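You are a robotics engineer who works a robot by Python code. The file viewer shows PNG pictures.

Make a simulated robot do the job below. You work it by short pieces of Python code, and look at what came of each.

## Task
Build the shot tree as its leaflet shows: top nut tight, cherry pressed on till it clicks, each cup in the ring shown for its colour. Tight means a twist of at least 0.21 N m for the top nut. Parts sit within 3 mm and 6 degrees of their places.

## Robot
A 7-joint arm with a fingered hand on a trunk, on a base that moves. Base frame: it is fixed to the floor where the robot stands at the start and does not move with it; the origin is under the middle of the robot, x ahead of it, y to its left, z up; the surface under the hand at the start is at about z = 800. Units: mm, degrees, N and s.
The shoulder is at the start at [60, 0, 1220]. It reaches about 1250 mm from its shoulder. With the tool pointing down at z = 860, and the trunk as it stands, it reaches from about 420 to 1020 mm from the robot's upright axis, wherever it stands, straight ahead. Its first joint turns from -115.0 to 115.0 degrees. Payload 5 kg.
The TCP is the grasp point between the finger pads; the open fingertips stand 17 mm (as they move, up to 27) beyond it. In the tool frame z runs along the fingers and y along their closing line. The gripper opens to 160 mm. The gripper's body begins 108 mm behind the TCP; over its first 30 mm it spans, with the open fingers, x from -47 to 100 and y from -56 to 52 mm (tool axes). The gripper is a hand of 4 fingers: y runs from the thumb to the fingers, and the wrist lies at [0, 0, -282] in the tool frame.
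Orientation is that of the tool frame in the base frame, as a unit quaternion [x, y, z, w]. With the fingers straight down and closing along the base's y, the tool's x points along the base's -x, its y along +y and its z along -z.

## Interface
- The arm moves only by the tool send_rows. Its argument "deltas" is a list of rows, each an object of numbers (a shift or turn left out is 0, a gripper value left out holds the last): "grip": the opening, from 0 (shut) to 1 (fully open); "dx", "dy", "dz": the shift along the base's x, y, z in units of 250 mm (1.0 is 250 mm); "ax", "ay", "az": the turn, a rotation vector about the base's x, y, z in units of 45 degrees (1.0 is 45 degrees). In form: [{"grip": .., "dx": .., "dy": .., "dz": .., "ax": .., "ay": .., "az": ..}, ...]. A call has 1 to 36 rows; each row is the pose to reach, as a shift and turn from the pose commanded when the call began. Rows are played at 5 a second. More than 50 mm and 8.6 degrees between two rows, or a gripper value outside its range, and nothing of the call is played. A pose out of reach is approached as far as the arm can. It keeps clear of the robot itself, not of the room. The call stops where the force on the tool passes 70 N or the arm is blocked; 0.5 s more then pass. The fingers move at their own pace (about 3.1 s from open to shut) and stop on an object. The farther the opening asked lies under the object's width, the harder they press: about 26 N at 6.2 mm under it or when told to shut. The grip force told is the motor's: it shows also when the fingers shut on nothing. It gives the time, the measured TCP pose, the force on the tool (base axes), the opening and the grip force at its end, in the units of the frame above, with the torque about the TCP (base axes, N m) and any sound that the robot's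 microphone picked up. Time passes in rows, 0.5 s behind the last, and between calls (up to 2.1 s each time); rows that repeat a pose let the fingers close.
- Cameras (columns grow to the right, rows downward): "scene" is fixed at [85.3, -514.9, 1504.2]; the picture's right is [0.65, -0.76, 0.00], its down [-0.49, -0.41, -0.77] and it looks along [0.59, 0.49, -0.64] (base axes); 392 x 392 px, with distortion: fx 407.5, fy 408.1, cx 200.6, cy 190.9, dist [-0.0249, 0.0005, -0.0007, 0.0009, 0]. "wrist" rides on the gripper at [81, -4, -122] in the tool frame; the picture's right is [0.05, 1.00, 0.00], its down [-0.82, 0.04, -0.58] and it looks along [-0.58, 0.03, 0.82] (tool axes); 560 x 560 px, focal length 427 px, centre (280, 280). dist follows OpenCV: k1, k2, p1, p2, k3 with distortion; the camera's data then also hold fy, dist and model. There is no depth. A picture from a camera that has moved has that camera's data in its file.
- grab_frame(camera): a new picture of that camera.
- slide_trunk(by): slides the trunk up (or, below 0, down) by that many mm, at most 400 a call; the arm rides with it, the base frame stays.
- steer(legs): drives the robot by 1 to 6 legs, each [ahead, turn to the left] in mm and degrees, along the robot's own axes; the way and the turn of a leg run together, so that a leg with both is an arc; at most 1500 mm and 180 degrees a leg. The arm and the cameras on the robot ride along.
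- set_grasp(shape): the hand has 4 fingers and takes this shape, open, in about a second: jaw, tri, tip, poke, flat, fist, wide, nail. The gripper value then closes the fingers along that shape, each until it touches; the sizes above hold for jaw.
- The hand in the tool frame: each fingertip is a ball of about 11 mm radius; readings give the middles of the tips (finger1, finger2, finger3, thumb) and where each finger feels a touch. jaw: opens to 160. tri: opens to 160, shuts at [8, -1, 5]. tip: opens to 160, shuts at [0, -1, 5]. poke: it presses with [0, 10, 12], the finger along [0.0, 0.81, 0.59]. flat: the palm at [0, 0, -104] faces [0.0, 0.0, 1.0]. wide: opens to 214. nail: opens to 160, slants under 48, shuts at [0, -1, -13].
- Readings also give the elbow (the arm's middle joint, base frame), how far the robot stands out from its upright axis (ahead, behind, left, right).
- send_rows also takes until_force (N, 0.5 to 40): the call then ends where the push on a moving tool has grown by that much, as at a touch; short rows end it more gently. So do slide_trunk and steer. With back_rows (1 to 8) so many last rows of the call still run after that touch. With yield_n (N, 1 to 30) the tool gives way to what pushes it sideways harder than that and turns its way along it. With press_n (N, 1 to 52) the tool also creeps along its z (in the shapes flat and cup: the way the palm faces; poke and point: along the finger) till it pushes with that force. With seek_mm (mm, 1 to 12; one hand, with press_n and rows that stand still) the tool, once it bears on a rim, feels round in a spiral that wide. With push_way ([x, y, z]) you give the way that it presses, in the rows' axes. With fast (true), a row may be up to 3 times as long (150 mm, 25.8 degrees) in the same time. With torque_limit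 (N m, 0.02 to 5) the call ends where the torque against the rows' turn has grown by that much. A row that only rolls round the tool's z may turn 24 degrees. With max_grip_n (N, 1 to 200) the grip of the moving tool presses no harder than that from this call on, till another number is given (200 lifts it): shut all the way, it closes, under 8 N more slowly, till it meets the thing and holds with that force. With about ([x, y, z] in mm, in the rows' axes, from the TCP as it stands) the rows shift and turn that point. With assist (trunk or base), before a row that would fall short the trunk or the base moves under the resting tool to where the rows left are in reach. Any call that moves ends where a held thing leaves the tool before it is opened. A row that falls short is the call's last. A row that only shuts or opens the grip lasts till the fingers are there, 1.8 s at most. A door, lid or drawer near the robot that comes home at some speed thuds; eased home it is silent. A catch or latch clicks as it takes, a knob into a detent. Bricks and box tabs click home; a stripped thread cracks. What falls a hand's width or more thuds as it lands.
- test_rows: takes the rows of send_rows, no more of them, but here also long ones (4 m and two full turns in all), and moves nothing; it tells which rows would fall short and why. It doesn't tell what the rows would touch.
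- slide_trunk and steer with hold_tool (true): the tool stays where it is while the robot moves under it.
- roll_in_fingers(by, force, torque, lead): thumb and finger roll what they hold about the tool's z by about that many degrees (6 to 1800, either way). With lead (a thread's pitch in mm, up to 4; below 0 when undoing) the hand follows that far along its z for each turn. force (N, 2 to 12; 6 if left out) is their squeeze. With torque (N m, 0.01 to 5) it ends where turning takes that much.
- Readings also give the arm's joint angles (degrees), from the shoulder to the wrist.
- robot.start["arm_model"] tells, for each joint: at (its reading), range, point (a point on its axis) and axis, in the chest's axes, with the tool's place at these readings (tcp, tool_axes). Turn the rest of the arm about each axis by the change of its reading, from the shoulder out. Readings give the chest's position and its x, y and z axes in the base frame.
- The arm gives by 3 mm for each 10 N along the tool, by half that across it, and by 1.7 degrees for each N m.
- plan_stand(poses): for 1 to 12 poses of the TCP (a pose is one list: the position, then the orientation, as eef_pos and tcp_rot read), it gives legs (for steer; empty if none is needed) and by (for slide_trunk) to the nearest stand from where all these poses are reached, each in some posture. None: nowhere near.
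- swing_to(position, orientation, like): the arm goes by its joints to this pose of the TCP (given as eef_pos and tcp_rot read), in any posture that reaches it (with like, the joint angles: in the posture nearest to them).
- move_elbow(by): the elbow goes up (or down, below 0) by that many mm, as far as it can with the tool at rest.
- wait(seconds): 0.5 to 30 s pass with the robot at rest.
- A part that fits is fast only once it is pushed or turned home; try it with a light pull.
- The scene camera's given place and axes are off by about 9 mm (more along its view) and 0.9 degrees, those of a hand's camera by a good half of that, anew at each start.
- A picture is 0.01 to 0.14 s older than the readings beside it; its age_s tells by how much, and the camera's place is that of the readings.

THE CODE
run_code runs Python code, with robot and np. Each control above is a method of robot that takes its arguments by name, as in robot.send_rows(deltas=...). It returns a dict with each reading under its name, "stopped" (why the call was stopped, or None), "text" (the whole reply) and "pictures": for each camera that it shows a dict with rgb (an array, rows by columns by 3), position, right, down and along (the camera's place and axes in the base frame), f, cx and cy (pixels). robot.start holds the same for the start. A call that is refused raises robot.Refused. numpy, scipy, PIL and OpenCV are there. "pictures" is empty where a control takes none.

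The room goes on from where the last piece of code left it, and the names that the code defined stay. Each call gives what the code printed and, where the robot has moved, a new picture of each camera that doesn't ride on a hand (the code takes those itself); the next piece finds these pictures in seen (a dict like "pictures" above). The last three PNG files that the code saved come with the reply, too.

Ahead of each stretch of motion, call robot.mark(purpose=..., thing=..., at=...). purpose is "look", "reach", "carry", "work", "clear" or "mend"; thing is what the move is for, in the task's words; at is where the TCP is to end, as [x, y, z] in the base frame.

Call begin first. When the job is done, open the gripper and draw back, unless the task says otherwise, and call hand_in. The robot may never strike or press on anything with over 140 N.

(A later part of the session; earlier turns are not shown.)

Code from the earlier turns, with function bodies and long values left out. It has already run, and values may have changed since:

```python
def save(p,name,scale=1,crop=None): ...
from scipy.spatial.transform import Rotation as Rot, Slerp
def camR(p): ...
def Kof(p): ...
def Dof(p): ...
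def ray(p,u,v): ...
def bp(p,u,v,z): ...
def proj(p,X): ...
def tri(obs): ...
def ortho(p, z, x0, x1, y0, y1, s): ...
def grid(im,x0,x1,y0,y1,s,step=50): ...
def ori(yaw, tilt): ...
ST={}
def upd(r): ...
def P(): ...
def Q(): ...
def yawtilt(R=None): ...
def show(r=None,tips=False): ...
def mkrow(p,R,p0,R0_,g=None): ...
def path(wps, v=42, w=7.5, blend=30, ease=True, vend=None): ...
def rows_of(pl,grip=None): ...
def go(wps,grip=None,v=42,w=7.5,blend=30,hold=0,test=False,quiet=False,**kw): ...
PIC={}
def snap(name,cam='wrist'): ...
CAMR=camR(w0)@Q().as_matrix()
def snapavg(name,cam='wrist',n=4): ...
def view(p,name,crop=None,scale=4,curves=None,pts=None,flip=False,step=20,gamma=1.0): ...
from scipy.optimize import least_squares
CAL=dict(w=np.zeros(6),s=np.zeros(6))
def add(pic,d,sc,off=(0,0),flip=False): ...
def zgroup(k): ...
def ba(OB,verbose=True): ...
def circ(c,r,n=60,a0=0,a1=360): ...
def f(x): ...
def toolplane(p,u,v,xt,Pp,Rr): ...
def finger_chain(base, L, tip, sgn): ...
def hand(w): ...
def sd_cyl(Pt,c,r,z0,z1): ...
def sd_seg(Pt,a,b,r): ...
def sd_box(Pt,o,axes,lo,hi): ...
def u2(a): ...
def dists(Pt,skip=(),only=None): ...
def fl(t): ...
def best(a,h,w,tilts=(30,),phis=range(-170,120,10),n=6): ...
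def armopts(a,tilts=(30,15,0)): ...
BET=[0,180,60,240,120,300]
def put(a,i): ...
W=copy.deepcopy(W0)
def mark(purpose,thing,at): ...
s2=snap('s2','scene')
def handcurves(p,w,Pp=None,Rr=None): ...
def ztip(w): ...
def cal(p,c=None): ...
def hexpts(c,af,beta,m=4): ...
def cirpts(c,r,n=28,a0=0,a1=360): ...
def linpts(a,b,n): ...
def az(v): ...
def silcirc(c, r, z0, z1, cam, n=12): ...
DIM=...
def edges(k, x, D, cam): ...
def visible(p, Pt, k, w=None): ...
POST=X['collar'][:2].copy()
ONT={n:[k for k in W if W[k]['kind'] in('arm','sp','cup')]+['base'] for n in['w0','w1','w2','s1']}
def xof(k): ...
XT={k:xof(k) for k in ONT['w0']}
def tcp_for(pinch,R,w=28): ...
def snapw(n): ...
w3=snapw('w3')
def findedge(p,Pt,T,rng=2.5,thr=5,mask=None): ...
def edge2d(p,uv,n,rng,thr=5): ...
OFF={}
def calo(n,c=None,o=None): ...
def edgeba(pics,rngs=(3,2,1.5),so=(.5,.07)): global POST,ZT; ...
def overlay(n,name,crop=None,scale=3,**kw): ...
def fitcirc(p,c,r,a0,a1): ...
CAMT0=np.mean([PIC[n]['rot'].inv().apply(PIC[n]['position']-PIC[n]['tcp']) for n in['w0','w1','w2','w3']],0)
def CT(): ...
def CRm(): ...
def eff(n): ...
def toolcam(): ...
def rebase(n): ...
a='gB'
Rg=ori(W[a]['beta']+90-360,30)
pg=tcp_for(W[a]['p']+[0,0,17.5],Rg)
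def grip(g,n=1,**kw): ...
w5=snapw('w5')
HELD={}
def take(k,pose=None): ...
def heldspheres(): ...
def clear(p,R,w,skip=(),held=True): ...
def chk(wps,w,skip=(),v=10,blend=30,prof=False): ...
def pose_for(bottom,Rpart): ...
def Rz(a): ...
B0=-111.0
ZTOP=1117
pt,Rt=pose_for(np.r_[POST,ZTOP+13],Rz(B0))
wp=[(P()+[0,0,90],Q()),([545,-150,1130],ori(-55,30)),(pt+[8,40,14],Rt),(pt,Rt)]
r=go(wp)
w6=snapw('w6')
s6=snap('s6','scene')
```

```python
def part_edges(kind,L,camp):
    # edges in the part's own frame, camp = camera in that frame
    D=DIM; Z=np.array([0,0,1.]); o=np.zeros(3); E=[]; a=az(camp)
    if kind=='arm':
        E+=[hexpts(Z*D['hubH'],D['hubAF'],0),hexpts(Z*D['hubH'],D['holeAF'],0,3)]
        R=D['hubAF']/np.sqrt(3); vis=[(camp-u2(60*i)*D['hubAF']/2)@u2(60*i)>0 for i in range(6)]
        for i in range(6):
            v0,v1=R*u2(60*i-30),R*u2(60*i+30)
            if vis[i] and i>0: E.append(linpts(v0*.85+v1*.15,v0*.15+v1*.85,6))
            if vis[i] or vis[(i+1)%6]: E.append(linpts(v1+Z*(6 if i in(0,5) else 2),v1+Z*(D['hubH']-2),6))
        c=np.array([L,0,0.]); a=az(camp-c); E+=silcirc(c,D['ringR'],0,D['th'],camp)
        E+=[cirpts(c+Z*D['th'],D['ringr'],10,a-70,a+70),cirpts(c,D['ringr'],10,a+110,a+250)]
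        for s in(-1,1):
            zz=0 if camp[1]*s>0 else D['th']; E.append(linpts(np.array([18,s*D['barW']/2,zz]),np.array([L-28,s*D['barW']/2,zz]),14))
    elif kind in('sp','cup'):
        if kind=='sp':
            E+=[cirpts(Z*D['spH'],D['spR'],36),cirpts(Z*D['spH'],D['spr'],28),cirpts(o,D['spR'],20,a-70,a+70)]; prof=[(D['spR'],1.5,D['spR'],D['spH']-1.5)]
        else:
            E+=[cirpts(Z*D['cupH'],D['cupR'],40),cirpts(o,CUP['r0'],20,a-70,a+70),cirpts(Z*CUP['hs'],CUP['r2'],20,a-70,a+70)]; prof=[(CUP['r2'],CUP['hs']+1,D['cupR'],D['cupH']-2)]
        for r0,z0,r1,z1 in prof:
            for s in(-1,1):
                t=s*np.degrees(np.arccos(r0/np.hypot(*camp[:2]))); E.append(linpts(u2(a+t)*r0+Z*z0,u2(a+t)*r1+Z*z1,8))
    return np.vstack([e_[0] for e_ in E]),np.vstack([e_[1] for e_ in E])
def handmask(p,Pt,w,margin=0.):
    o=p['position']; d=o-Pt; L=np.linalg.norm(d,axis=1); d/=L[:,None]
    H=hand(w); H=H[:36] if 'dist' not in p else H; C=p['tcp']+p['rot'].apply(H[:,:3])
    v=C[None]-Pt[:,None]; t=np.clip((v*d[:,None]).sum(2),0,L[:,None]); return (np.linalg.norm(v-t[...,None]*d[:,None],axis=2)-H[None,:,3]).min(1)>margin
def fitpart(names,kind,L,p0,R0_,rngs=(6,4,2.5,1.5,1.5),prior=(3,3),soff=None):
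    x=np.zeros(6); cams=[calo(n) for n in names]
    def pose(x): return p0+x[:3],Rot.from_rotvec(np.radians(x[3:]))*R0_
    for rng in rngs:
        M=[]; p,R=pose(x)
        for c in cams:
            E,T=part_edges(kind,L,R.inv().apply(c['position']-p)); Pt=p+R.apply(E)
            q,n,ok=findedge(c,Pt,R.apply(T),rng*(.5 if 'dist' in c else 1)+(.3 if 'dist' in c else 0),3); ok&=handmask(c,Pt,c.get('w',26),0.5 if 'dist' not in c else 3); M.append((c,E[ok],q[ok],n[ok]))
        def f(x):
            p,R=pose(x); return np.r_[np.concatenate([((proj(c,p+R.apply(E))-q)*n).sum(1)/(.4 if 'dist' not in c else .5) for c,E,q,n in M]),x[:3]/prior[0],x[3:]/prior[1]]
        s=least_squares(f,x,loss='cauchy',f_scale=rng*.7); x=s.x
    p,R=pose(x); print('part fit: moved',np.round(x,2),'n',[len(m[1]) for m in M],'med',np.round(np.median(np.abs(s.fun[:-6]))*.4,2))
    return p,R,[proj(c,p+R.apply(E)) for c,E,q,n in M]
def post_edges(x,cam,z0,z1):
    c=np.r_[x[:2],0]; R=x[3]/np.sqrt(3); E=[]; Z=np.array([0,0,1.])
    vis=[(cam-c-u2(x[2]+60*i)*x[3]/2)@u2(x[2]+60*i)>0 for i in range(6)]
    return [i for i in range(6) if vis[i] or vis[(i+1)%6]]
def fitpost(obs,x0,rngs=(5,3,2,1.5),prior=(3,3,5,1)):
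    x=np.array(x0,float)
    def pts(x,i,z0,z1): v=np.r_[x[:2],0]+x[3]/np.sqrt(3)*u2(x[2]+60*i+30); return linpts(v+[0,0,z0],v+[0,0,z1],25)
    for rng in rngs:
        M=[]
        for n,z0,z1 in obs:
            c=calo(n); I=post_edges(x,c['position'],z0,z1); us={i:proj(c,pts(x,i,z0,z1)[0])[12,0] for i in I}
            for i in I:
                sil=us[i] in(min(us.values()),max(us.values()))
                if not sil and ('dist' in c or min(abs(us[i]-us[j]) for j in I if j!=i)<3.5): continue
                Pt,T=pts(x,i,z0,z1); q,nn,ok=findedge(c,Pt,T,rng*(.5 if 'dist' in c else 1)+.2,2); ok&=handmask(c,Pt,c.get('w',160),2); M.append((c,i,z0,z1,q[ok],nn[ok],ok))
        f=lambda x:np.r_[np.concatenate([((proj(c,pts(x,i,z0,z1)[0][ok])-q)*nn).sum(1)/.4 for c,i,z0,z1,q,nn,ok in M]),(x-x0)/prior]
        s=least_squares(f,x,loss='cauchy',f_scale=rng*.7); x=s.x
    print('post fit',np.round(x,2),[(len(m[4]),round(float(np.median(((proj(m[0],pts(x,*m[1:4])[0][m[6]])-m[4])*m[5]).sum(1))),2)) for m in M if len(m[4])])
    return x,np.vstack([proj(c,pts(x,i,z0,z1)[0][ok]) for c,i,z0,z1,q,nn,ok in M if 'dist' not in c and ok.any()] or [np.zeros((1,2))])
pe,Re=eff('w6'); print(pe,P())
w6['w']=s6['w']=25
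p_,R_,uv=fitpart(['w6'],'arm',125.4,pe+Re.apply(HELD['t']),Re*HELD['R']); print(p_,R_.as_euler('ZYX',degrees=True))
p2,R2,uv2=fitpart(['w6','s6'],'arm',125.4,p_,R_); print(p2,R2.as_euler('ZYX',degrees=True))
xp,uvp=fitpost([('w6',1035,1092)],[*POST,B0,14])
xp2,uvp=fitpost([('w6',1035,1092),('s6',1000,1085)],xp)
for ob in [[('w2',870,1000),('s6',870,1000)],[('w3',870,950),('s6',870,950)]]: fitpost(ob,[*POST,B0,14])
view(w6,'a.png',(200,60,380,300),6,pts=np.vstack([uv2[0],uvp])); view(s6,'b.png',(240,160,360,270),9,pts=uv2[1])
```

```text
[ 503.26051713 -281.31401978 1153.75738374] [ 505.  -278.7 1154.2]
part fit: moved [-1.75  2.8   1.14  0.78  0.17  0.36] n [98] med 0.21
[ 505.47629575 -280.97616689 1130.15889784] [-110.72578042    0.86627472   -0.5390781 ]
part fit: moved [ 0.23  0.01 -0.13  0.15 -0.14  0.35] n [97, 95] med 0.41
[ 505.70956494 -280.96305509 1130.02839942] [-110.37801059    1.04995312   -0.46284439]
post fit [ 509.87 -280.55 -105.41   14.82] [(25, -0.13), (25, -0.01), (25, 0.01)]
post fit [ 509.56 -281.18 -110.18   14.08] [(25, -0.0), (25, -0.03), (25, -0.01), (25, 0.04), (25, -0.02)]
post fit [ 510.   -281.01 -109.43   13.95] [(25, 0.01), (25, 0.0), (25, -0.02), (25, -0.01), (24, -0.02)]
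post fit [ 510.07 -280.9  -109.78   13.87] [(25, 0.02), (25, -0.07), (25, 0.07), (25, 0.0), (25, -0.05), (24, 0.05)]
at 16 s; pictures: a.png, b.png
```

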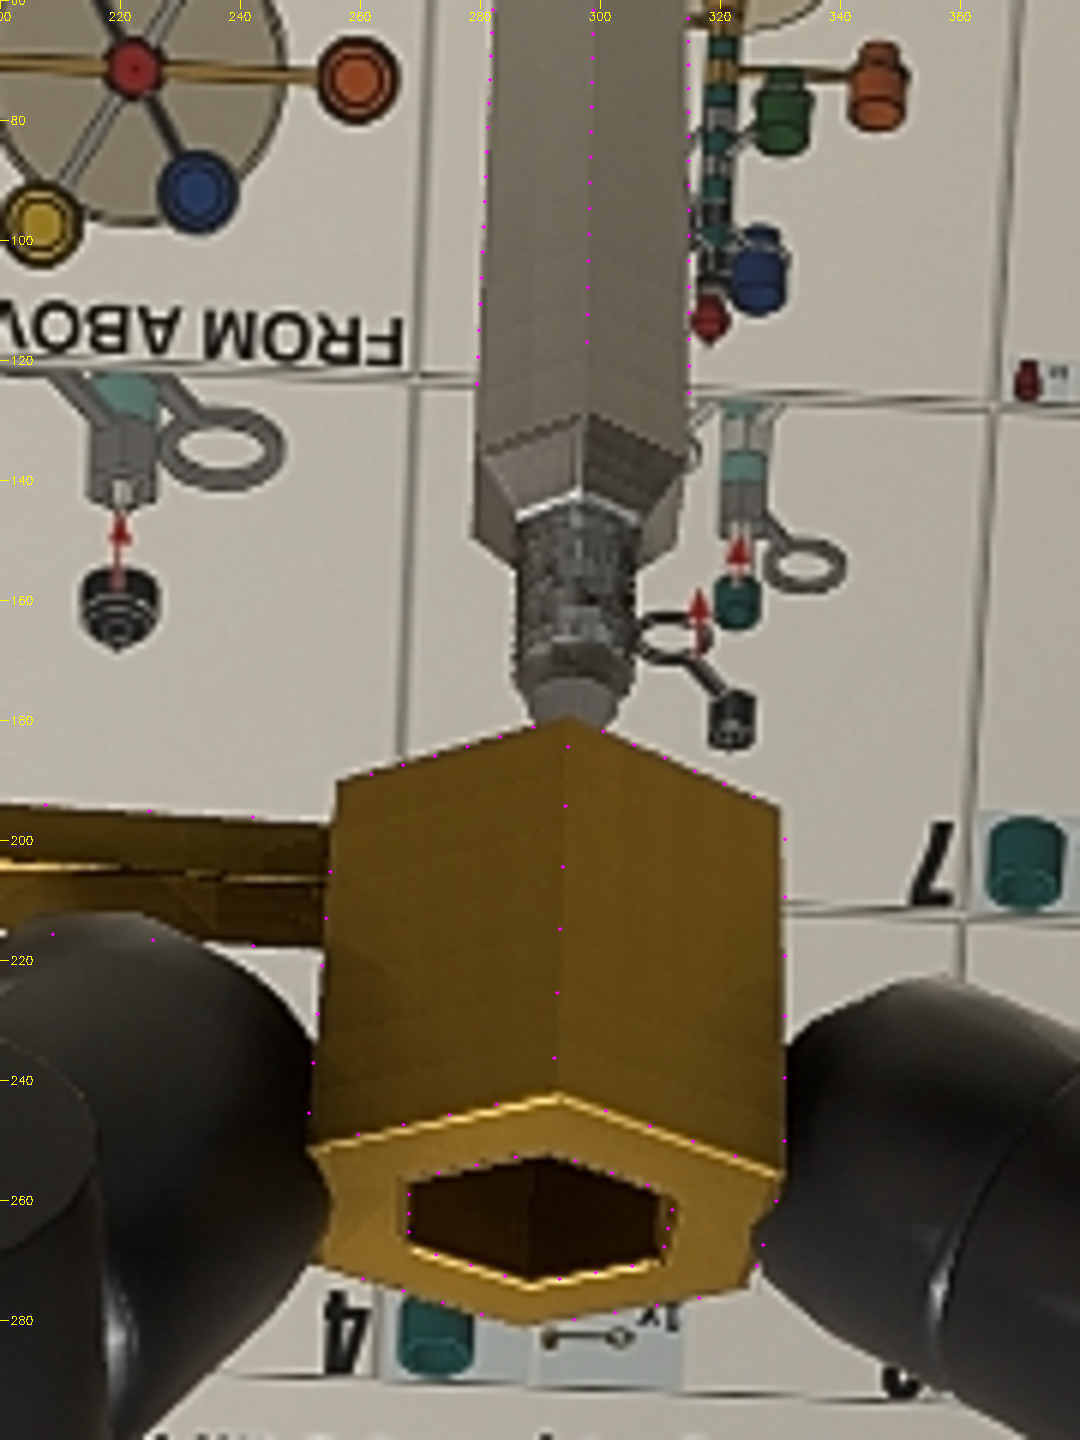

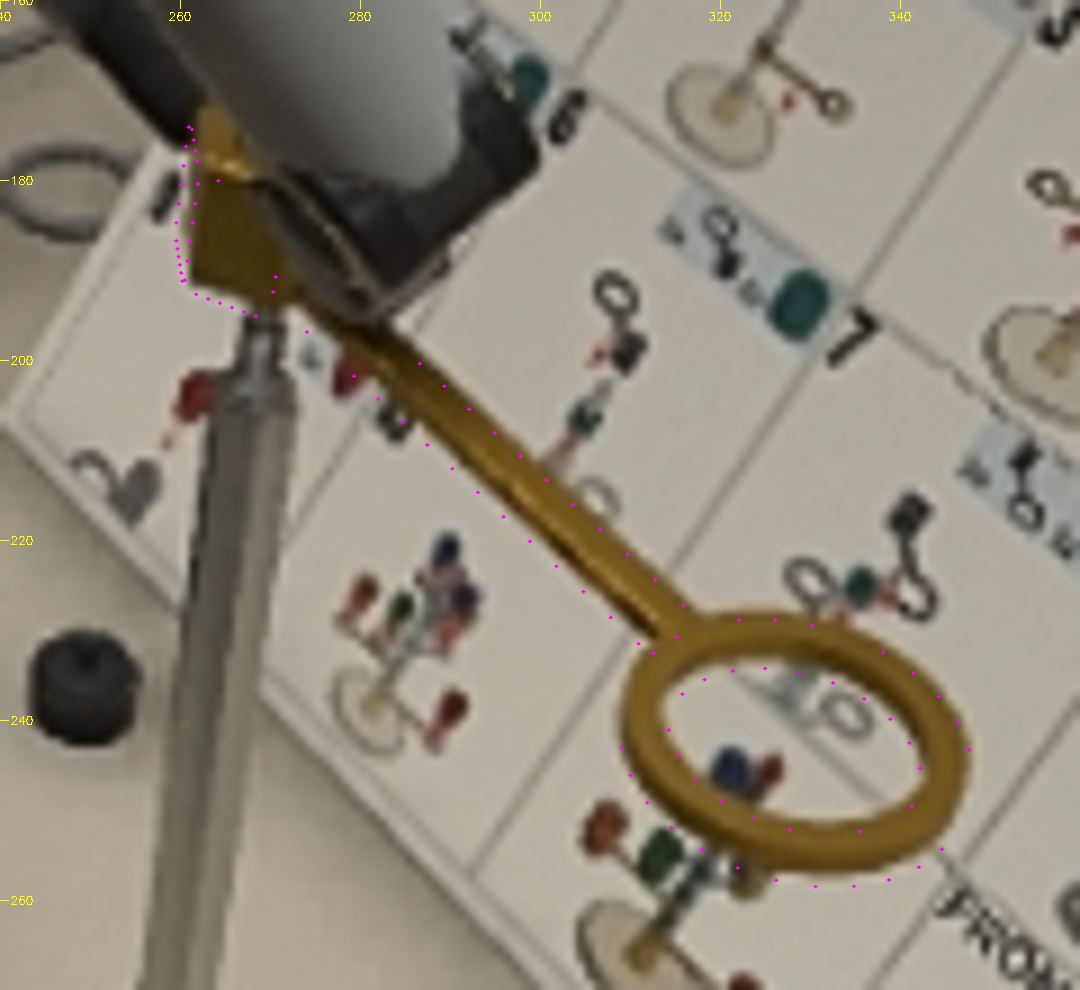

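```python
POST=np.array([510.0,-281.0]); B0=-109.8; PAF=13.95; XT['base'][:2]=POST
def postlines(c,z0,z1):
    x=np.r_[POST,B0,PAF]; I=post_edges(x,c['position'],z0,z1); L={}
    for i in I:
        v=np.r_[POST,0]+PAF/np.sqrt(3)*u2(B0+60*i+30); L[i]=linpts(v+[0,0,z0],v+[0,0,z1],20)
    us={i:proj(c,L[i][0])[-1,0] for i in I}; keep=[i for i in I if us[i] in(min(us.values()),max(us.values()))]
    return np.vstack([L[i][0] for i in keep]),np.vstack([L[i][1] for i in keep])
ZSH=None
def joint(nw,ns,kind,L,zr=(1035,1092),rngs=(7,5,3,2,1.5,1.5),tprior=(2,3),static=None,show_=True,x0=None):
    # unknown: the part's pose in the tool frame, and the hand camera's true place
    x=np.zeros(12) if x0 is None else x0.copy(); cs=calo(ns) if ns else None
    def un(x):
        OFF[nw]=x[6:]; pe,Re=eff(nw); return pe+Re.apply(HELD['t']+x[:3]),Re*Rot.from_rotvec(np.radians(x[3:6]))*HELD['R'],calo(nw)
    for rng in rngs:
        p,R,cw=un(x); M=[]
        for c in [cw]+([cs] if ns else []):
            sc='dist' in c; E,T=part_edges(kind,L,R.inv().apply(c['position']-p)); Pt=p+R.apply(E)
            q,n,ok=findedge(c,Pt,R.apply(T),max(1.2,rng*.45) if sc else rng,6 if sc else 3); ok&=handmask(c,Pt,c.get('w',26),3 if sc else .5); M.append((sc,E[ok],q[ok],n[ok]))
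        Pt,T=static(cw) if static else postlines(cw,*zr); q,n,ok=findedge(cw,Pt,T,rng,3); ok&=handmask(cw,Pt,cw.get('w',26),2); S=(Pt[ok],q[ok],n[ok])
        def f(x):
            p,R,cw=un(x)
            return np.r_[np.concatenate([((proj(cs if sc else cw,p+R.apply(E))-q)*n).sum(1)/(.4 if sc else .7) for sc,E,q,n in M]),((proj(cw,S[0])-S[1])*S[2]).sum(1)/.7,x[:3]/tprior[0],x[3:6]/tprior[1],x[6:9]/[1.2,1.2,.7],x[9:]/.15]
        s=least_squares(f,x,loss='cauchy',f_scale=max(1,rng*.5),diff_step=None,x_scale=1.); x=s.x
    p,R,cw=un(x); r=s.fun; i=0; st=[]
    for m in M: st.append((len(m[1]),round(float(np.median(np.abs(r[i:i+len(m[1])]))*(.4 if m[0] else .7)),2) if len(m[1]) else 0)); i+=len(m[1])
    print('in hand',np.round(x[:6],2),'cam',np.round(x[6:],2),st,len(S[0]))
    print('part',np.round(p,2),'off post',np.round(p[:2]-POST,2),'ypr',np.round(R.as_euler('ZYX',degrees=True),2),'tcp-reading',np.round(eff(nw)[0]-P(),2))
    if show_:
        uv=np.vstack([proj(cw,p+R.apply(M[0][1])),proj(cw,S[0])]); view(PIC[nw],'a.png',(170,40,410,320),4,pts=uv,flip=True)
        if ns:
            uv=proj(cs,p+R.apply(M[1][1])) if len(M[1][1]) else np.zeros((1,2)); c0=proj(cs,p)[0].astype(int); view(PIC[ns],'b.png',(c0[0]-80,c0[1]-50,min(392,c0[0]+90),c0[1]+80),6,pts=uv)
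    return p,R,x
x0=np.zeros(12); x0[6:8]=[2,0]; x0[:3]=Re.inv().apply([-1.75,2.8,1.14])
p2,R2,x=joint('w6','s6','arm',125.4,x0=x0)
c=calo('w6')
for nm,(u,v),off in [('shoulder near vertex',(200+585/6,60+413/6),PAF/np.sqrt(3)),('stud foot near',(200+582/6,60+492/6),4.6),('stud top near',(200+578/6,60+676/6),3)]:
    d=ray(c,u,v); o=c['position']; t=(np.linalg.norm(POST-o[:2])-off)/np.linalg.norm(d[:2]); print(nm,o+t*d)
```

```text
in hand [ 1.73  1.74 -2.26  0.15  0.6   0.46] cam [ 1.82 -0.22  0.73 -0.03 -0.01  0.01] [(97, 0.24), (91, 0.09)] 40
part [ 507.23 -281.45 1130.88] off post [-2.77 -0.45] ypr [-111.54    0.27   -0.68] tcp-reading [ 0.1  -2.85  0.33]
shoulder near vertex [ 502.41718551 -278.26611787 1100.21049461]
stud foot near [ 505.68540857 -279.38726862 1103.48298002]
stud top near [ 507.20687887 -279.88261019 1116.79862976]
at 16 s; pictures: a.png, b.png
```

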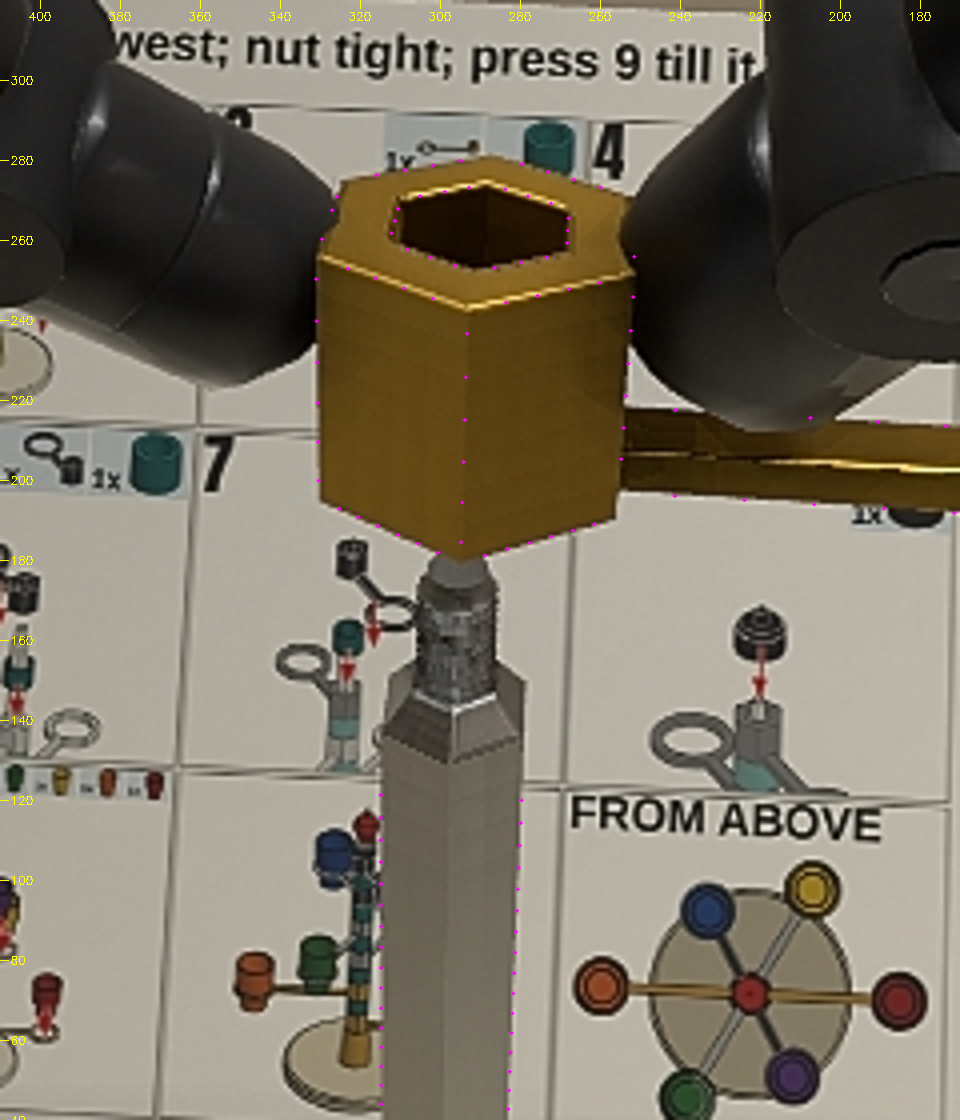

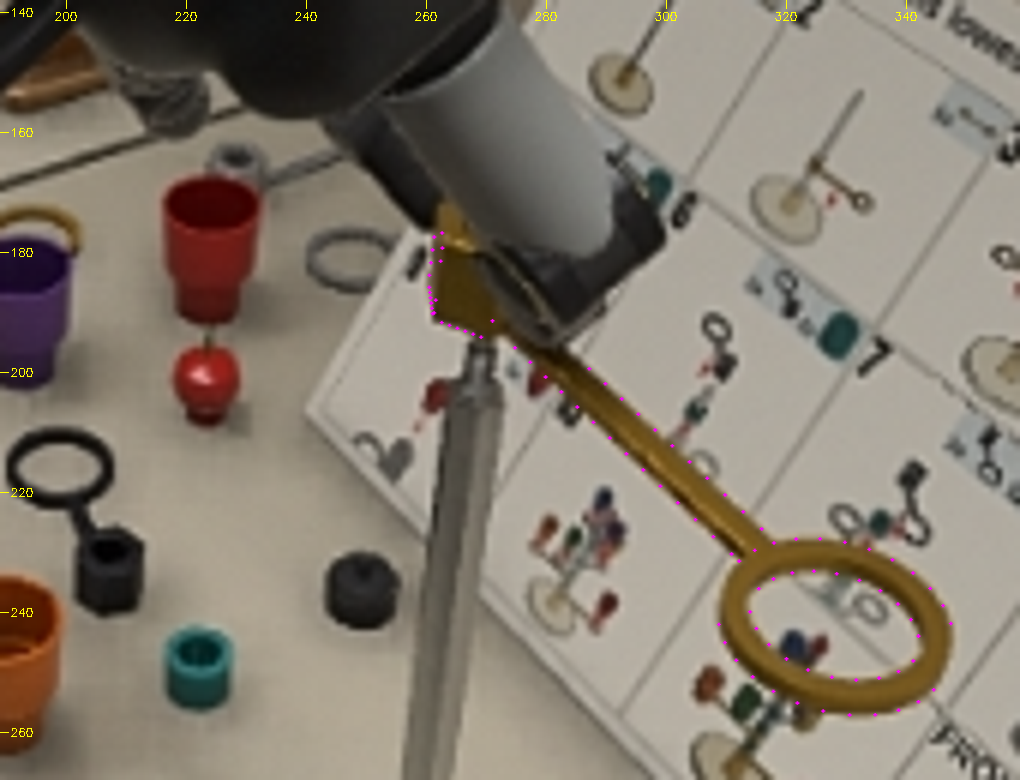

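```python
def sync(p,R):
    # restate the hold relative to the present reading, given the part's true pose
    HELD['t']=Q().inv().apply(p-P()); HELD['R']=Q().inv()*R
def ppose(): return P()+Q().apply(HELD['t']),Q()*HELD['R']
sync(p2,R2)
A=pose_for(np.r_[POST,1121],Rz(B0)); B_=pose_for(np.r_[POST,1082],Rz(B0))
r=go([A,B_],v=10,blend=3,until_force=4,hold=0); show(r,True)
w7=snapw('w7'); s7=snap('s7','scene'); s7['w']=w7['w']=25
print(ppose()[0])
view(w7,'a.png',(170,40,410,340),4,flip=True); view(s7,'b.png',(200,130,392,370),5)
```

```text
t 19.2 stop None p [507.9, -279.6, 1104.5] yt [-19.47  30.48  -0.07] F [1.2, 1.6, 0.1] T [0.05, -0.02, -0.01] w 22.7 gf 4.3
    touch: [-, [0.0, 13.0, 6.1], -, [0.8, -13.2, 4.0]]
t 19.2 stop None p [507.9, -279.6, 1104.5] yt [-19.47  30.48  -0.07] F [1.2, 1.6, 0.1] T [0.05, -0.02, -0.01] w 22.7 gf 4.3
    touch: [-, [0.0, 13.0, 6.1], -, [0.8, -13.2, 4.0]]
   tips [[29.9, 102.1, 1.3], [0.0, 22.4, 5.4], [-30.2, 102.0, 1.3], [-1.4, -23.3, 3.9]] J [35.9, 6.8, -0.5, 140.3, 67.2, 9.2, -171.6]
[ 510.20702933 -282.41011366 1081.19821344]
at 19 s; pictures: scene, a.png, b.png
```

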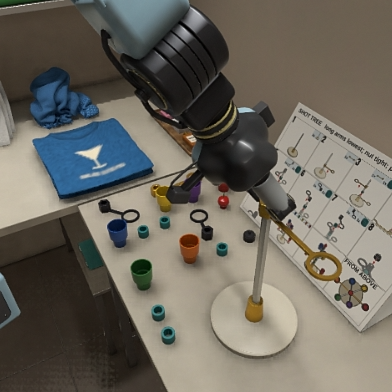

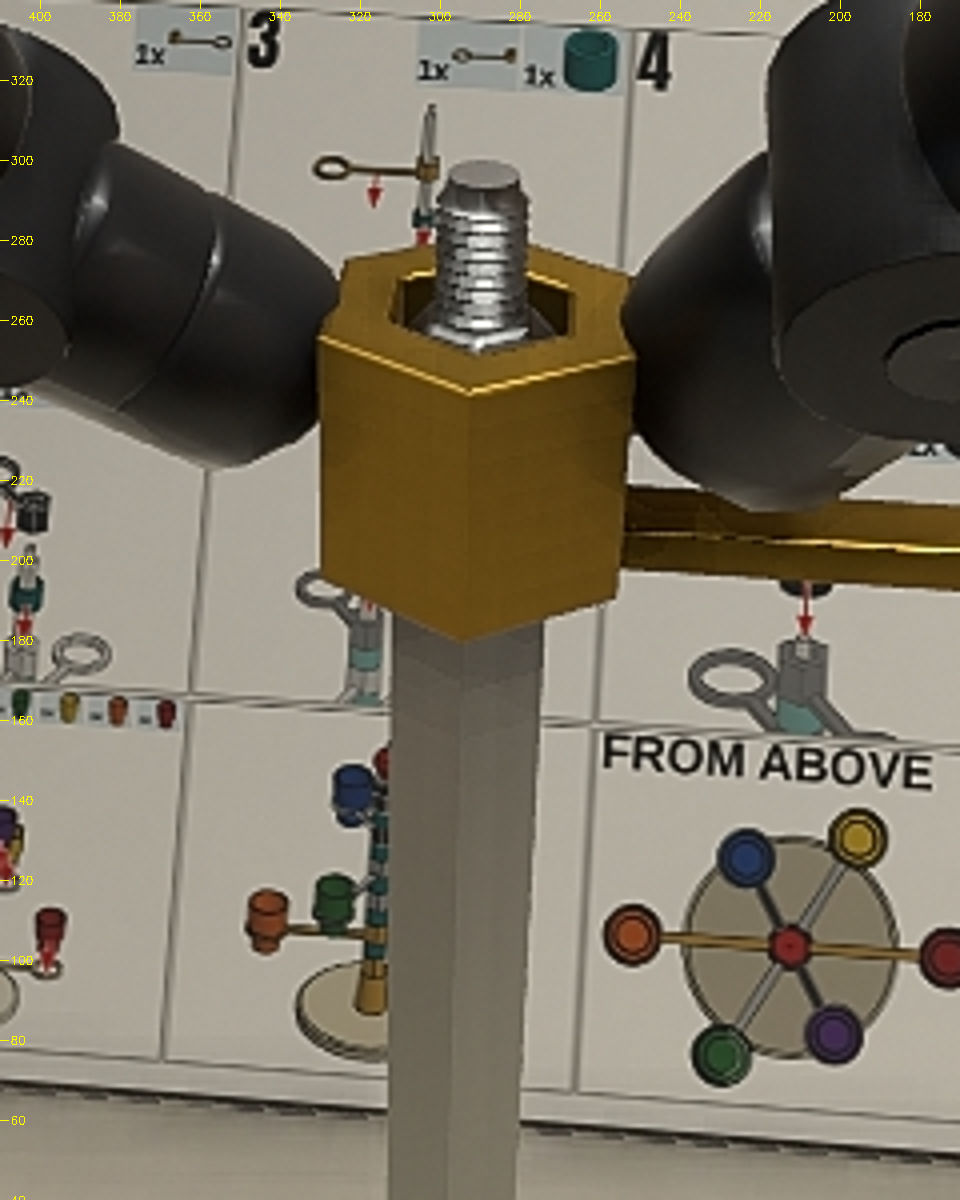

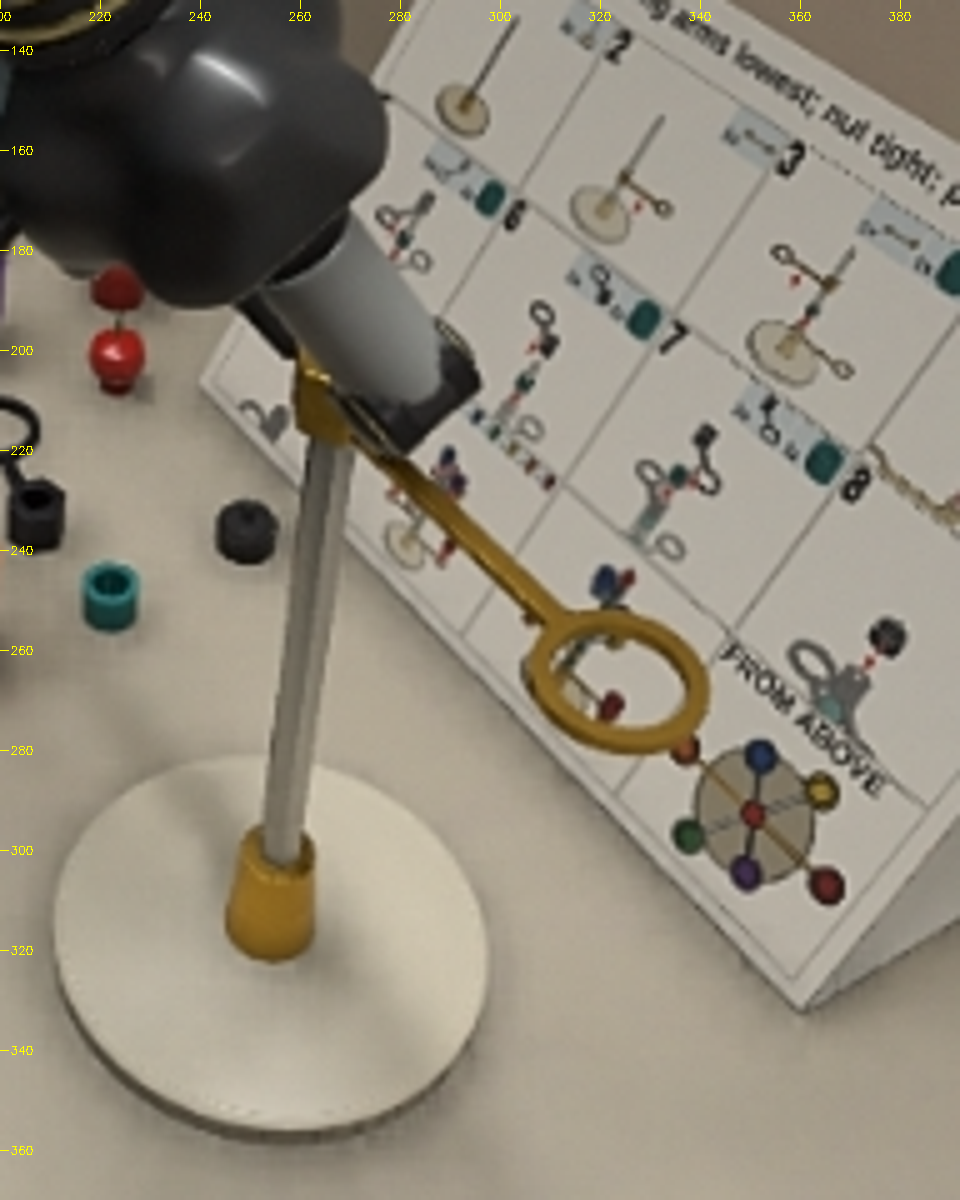

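```python
def toolview(n):
    p=calo(n); Ri=p['rot'].inv(); q=dict(p); q['position']=Ri.apply(p['position']-p['tcp']); q['right'],q['down'],q['along']=Ri.apply(camR(p)); return q
tv=toolview('s7'); up=Q().inv().apply([0,0,1]); hb=HELD['t']
line=[proj(tv,hb+np.outer(np.linspace(0,280,10),up)+Q().inv().apply(u2(-20)*d)) for d in(-8,8)]
gridl=[proj(tv,np.c_[np.full(2,x_),np.zeros(2),[-104,-200]]) for x_ in(-47,-60,-75)]+[proj(tv,np.c_[[-47,-75],np.zeros(2),np.full(2,z_)]) for z_ in(-104,-140,-170,-200)]
view(s7,'a.png',(200,40,330,230),7,curves=line+gridl)
tv2=toolview('s2'); gridl=[proj(tv2,np.c_[np.full(2,x_),np.zeros(2),[-104,-200]]) for x_ in(-47,-60,-75)]+[proj(tv2,np.c_[[-47,-75],np.zeros(2),np.full(2,z_)]) for z_ in(-104,-140,-170,-200)]
view(s2,'b.png',(130,70,220,160),10,curves=gridl)
B_=pose_for(np.r_[POST,862],Rz(B0)); go([B_],v=16,test=True)
```

```text
16 every row is in reach
fingertips at the last pose, as now bent (base frame): [[517.0, -172.0, 869.0], [517.0, -257.0, 881.0], [565.0, -189.0, 900.0], [501.0, -300.0, 882.0]]
at 19 s; pictures: scene, a.png, b.png
```

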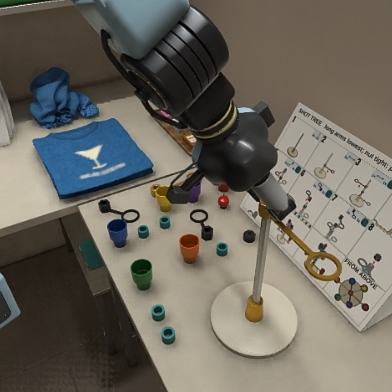

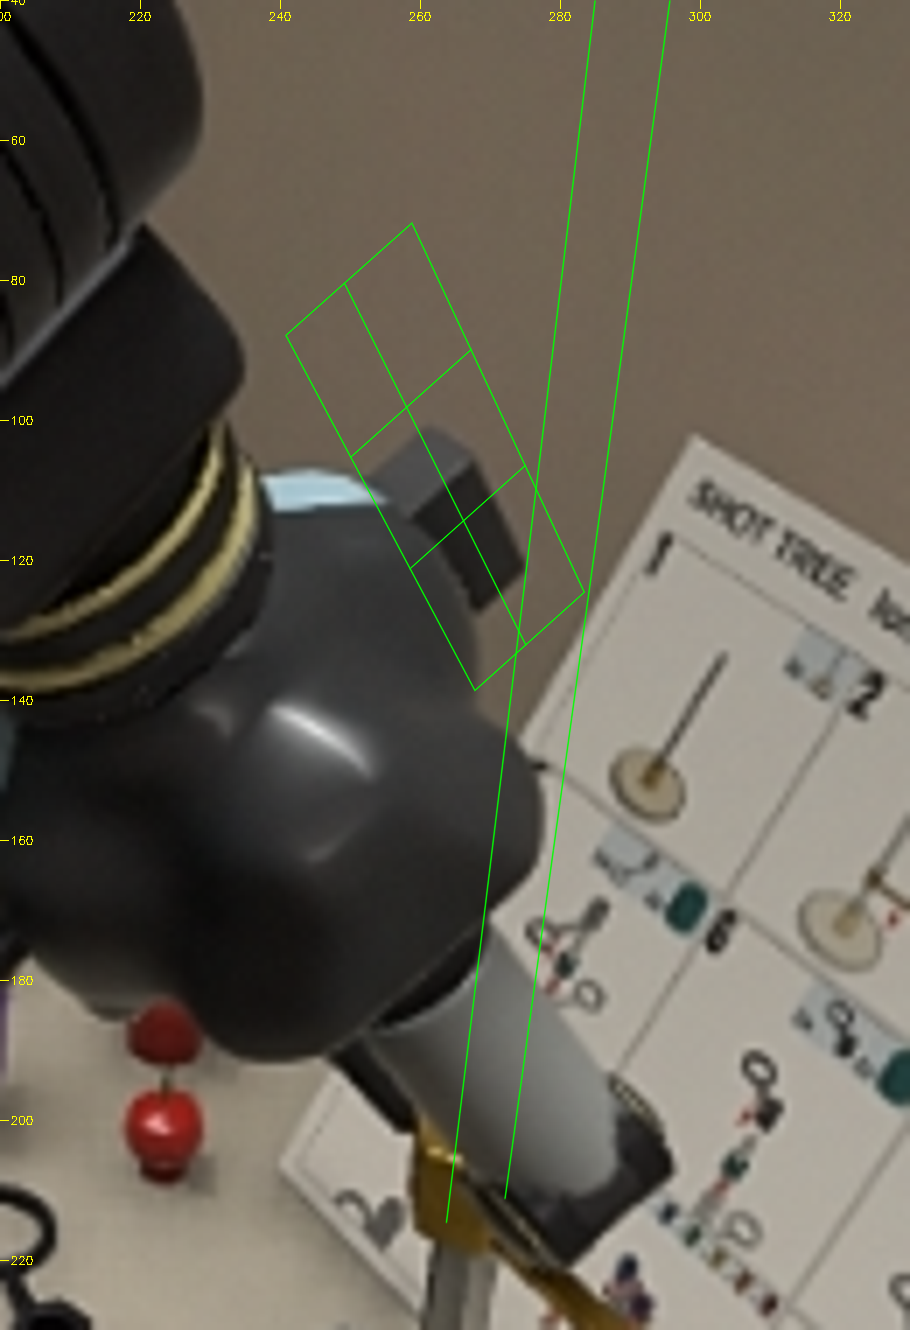

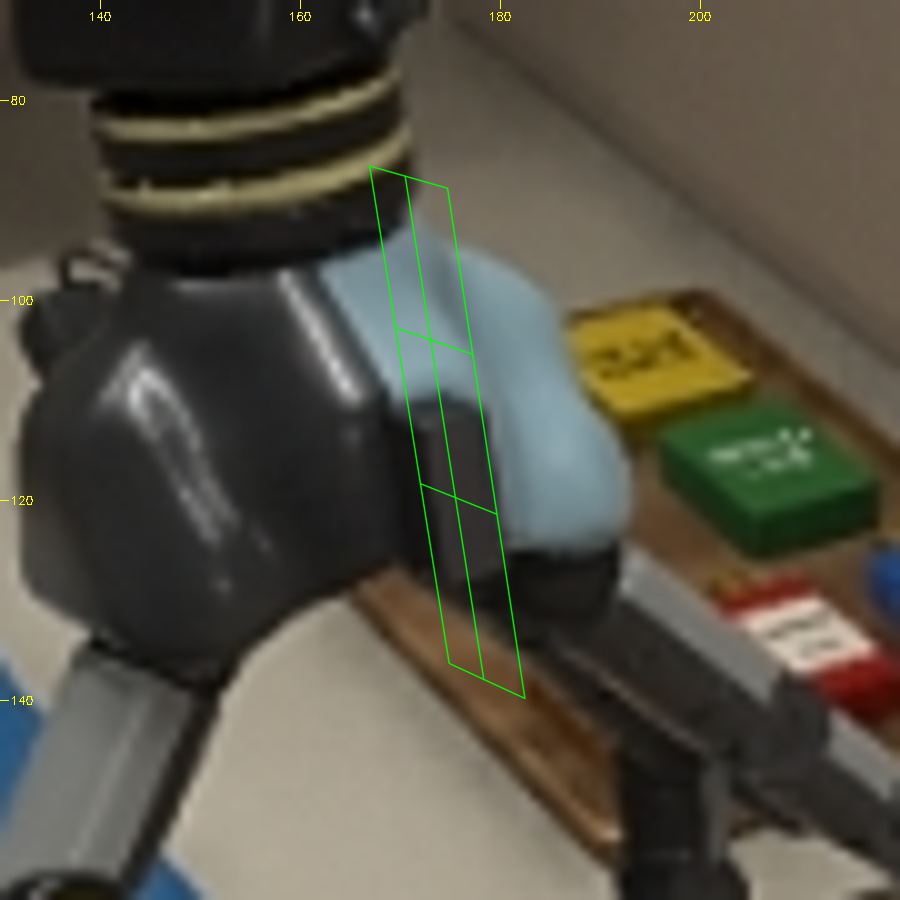

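```python
PIN=np.array([0,-1,5.2])
def pinch(): return P()+Q().apply(PIN)
_h0=hand
_hc2={}
def hand(w):
    w=round(w/2)*2
    if w not in _hc2: _hc2[w]=np.vstack([_h0(w),[[-56,0,-130,9.5],[-56,0,-148,9.5]]])
    return _hc2[w]
def tcp_for(pn,R,w=28): return np.array(pn)-R.apply(PIN)
pn=pinch()+[0.3,0.7,0]; hz=ppose()[0][2]; yw=yawtilt()[0]; Rn=ori(yw,33.5)
wp=[(tcp_for(pn-[0,0,70],Rn),Rn),(tcp_for(pn-[0,0,hz-866],Rn),Rn)]
r=go(wp,v=17,blend=3); show(r,True)
w8=snapw('w8'); s8=snap('s8','scene'); s8['w']=w8['w']=25
view(w8,'a.png',(130,40,450,400),3,flip=True); view(s8,'b.png',(150,150,392,392),5)
```

```text
t 23.7 stop None p [507.5, -278.1, 889.8] yt [-19.36  33.67  -0.4 ] F [-0.1, -0.2, 0.2] T [0.02, -0.03, -0.04] w 23.4 gf 4.5
    touch: [-, [1.0, 13.6, 6.2], -, [-0.2, -13.2, 4.2]]
t 23.7 stop None p [507.5, -278.1, 889.8] yt [-19.36  33.67  -0.4 ] F [-0.1, -0.2, 0.2] T [0.02, -0.03, -0.04] w 23.4 gf 4.5
    touch: [-, [1.0, 13.6, 6.2], -, [-0.2, -13.2, 4.2]]
   tips [[30.1, 100.0, 1.8], [-0.2, 20.8, 5.9], [-29.5, 100.0, 1.4], [-1.4, -23.3, 3.9]] J [78.3, 50.6, 44.7, 143.1, 23.9, -37.3, -149.0]
at 24 s; pictures: scene, a.png, b.png
```

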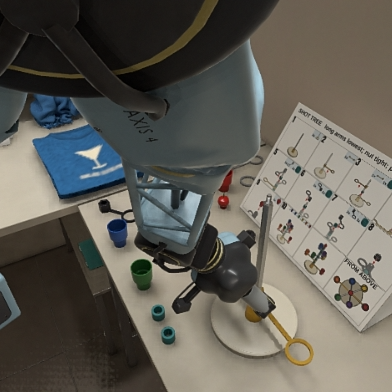

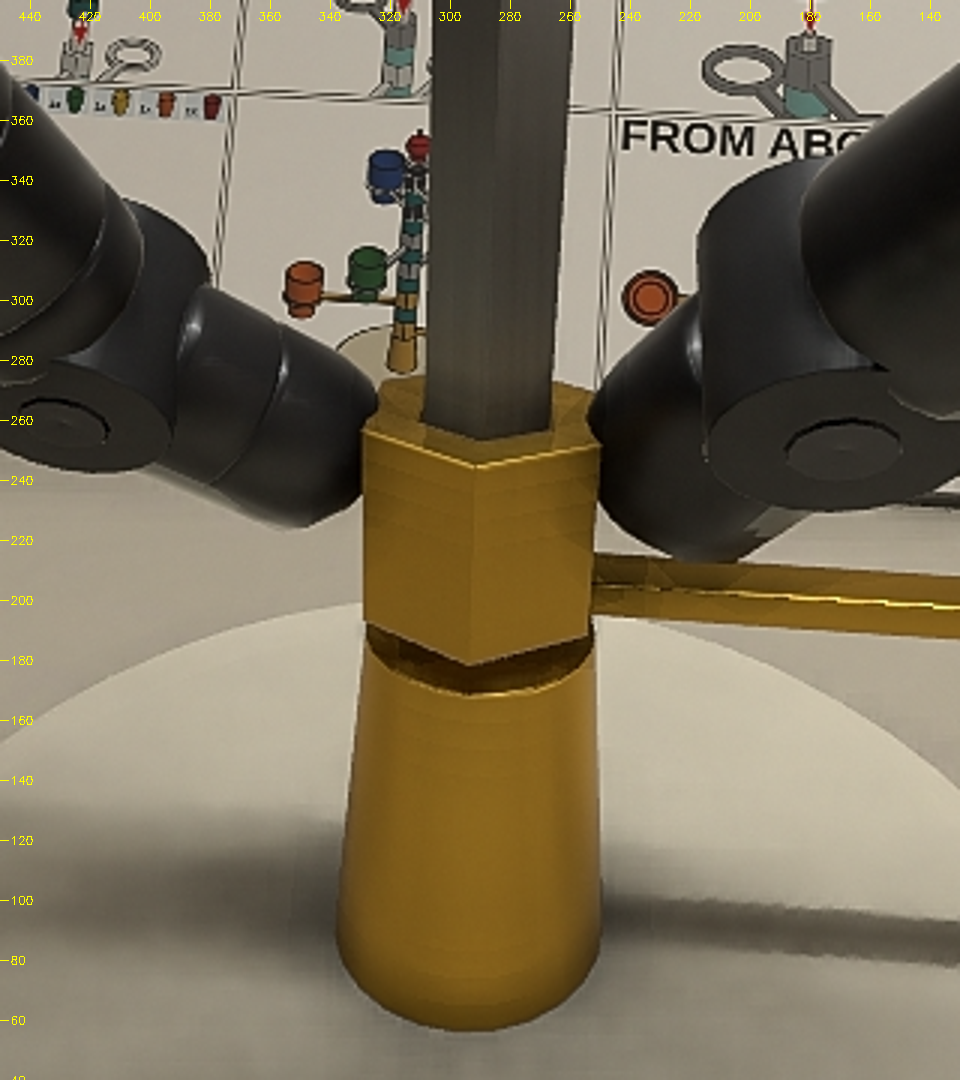

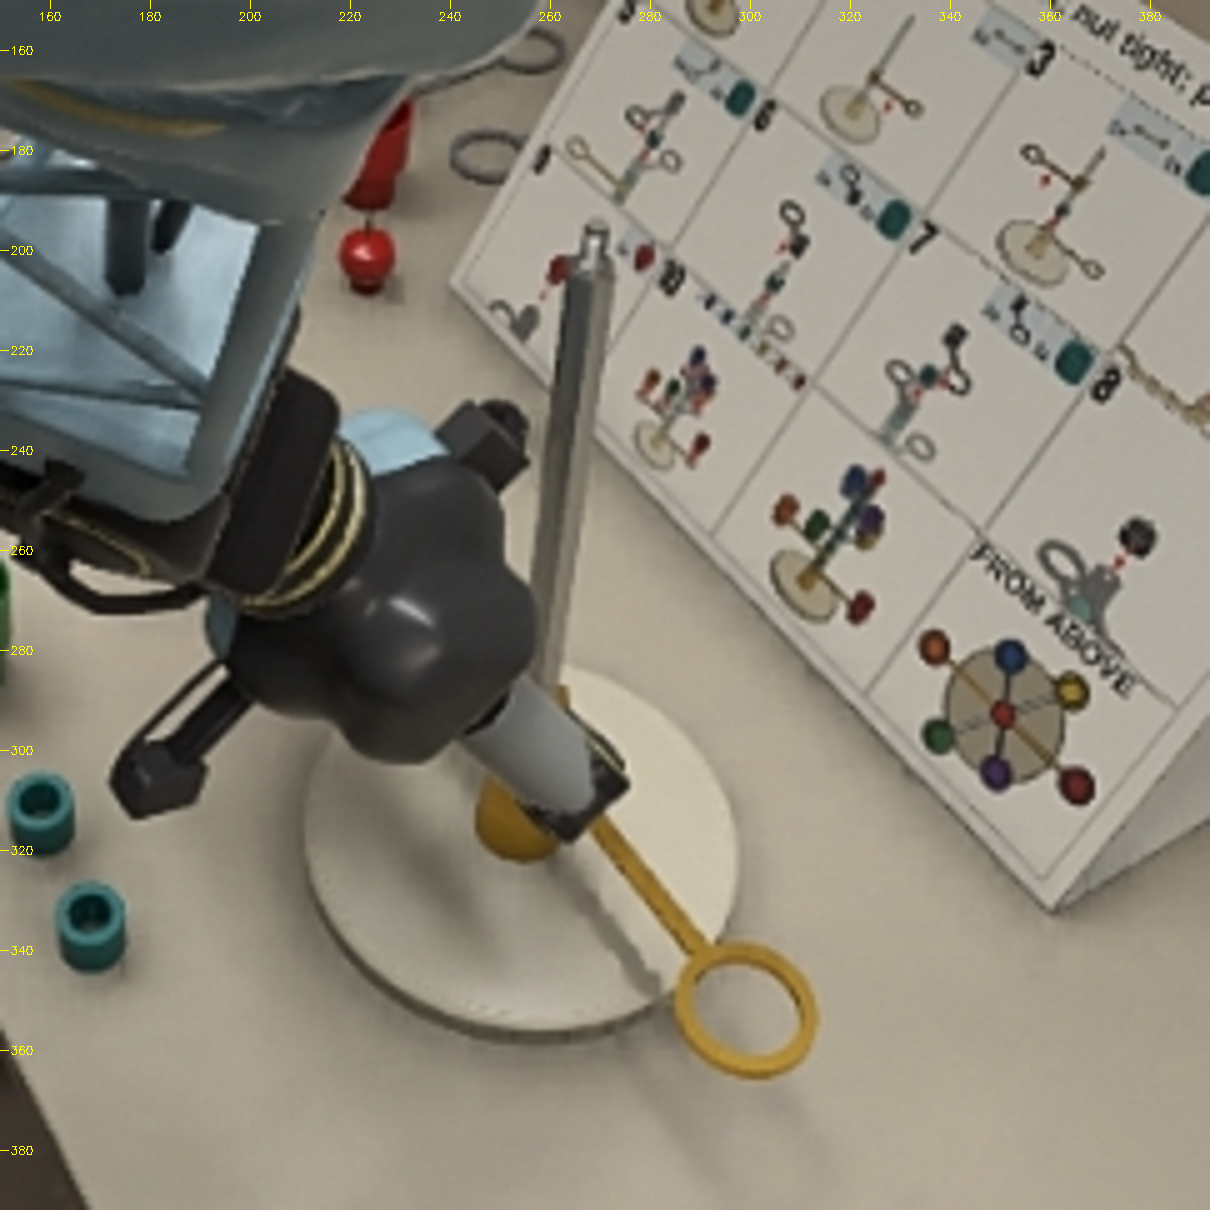

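```python
def _hand(w,spare):
    S=[]
    def chain(x,J,rs):
        for i in range(3):
            for t in np.linspace(0,1,6): S.append([x,*(J[i]*(1-t)+J[i+1]*t),rs[i]*(1-t)+rs[i+1]*t])
    chain(0,finger_chain((32,-112),(72,38,25),(w/2+10,5.5),1),(14,14,13,10.5))
    chain(0,finger_chain((-35,-116),(67,43,25),(-w/2-13,4),-1),(16,17,14,12.5))
    for x in(-30,30): chain(x,finger_chain((32,-112),(72,38,25),spare,1),(14,14,13,10.5))
    for x in(-30,0,30):
        for y in(-37,0,37):
            for z in(-124,-147): S.append([x*(.9 if y else .8),y,z,20])
    S+= [[88,-2,-131,23],[60,-2,-135,12],[-56,0,-130,9.5],[-56,0,-148,9.5]]
    for z in range(-180,-330,-25): S.append([0,0,z,42 if z>-230 else 55])
    for x in(-6,6): S+=[[x,-w/2-16,17,2.2],[x*.8,w/2+13,16.5,2]]
    return np.array(S)
_hc3={}
def hand(w):
    w=int(round(w/2)*2)
    if w not in _hc3: _hc3[w]=_hand(w,(121.5,-12) if w>=34 else ((111,-4.5) if w>=26 else (100,1.5)))
    return _hc3[w]
def fl(t): return t
def best(a,h,w,tilts=(33,),phis=range(-170,120,5),n=6,wc=26):
    out=[]
    for t in tilts:
        for ph in phis:
            R=ori(ph,t); p=tcp_for(W[a]['p']+[0,0,h],R); out.append((ph,t)+min(clear(p,R,w,(a,),False),clear(p,R,wc,(a,),False)))
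    out.sort(key=lambda z:-z[2]); return out[:n]
ZC=860.
def seat(i): return ZC+22*i+(2 if i%2 else 0)
def placed(i):
    k=HELD['k']; o=HELD['o']; o['p']=np.r_[POST,seat(i)]; o['on_table']=False
    if o['kind']=='arm': o['beta']=B0+BET[i//2]
    W[k]=o; HELD.clear()
    for n in ONT: ONT[n]=list(ONT[n])
placed(0)
for s_ in['S4','S5','S3']: print(s_,best(s_,17,42,n=8),best(s_,17,42,(20,),n=4))
print(ST['elbow'])
Rg=ori(-120,33); pg=tcp_for(W['S4']['p']+[0,0,17],Rg)
back=-Q().apply([0,0,1])
wp=[(P()+[0,0,-3]+back*70,Q()),([420,-190,960],ori(-60,33)),(pg+[0,0,70],Rg),(pg+[0,0,35],Rg)]
chk(wp,42); go(wp,test=True)
```

```text
S4 [(65, 33, 32.4, 'S5'), (70, 33, 32.3, 'S5'), (60, 33, 29.8, 'S5'), (75, 33, 29.6, 'S5'), (55, 33, 27.1, 'S5'), (80, 33, 26.6, 'S5'), (50, 33, 24.1, 'S5'), (85, 33, 23.5, 'S5')] [(70, 20, 33.3, 'S5'), (65, 20, 33.2, 'S5'), (60, 20, 31.1, 'S5'), (75, 20, 31.0, 'S5')]
S5 [(50, 33, 28.5, 'S4'), (55, 33, 27.5, 'base'), (80, 33, 27.2, 'base'), (60, 33, 26.6, 'base'), (75, 33, 26.6, 'base'), (65, 33, 26.1, 'base'), (70, 33, 26.1, 'base'), (45, 33, 26.0, 'S4')] [(50, 20, 29.3, 'S4'), (75, 20, 29.1, 'base'), (55, 20, 28.4, 'base'), (70, 20, 28.2, 'base')]
S3 [(100, 33, 4.1, 'nut'), (-155, 33, 3.8, 'kA'), (-60, 33, 3.4, 'orange'), (80, 33, 2.8, 'orange'), (85, 33, 2.8, 'nut'), (95, 33, 2.8, 'nut'), (90, 33, 2.5, 'nut'), (-160, 33, 0.4, 'kA')] [(-65, 20, 9.3, 'cherry'), (100, 20, 9.2, 'nut'), (-60, 20, 8.0, 'kA'), (-155, 20, 7.9, 'kA')]
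[174.1, -391.3, 1510.0]
clearances [('gB', (5.3, [505.0, -277.0, 894.0])), ('post', (14.6, [494.0, -273.0, 910.0])), ('S4', (25.9, [395.0, -131.0, 857.0])), ('orange', (48.8, [396.0, -133.0, 886.0]))]
17 would fall short: row 2, 3, 4, 5, 6, 7, 8, 9, 10, 11, 12, 13, 14, 15, 16, 17 (row 2: joint 4 at its end (1 is at the shoulder); short by 22.0 mm and 1.0 degrees; another posture of the arm reaches the last pose; with assist the robot looks for a place from which the rows are in reach)
fingertips at the last pose, as now bent (base frame): [[494.0, -160.0, 839.0], [412.0, -144.0, 851.0], [469.0, -204.0, 871.0], [373.0, -121.0, 853.0]]
at 24 s; pictures: scene
```

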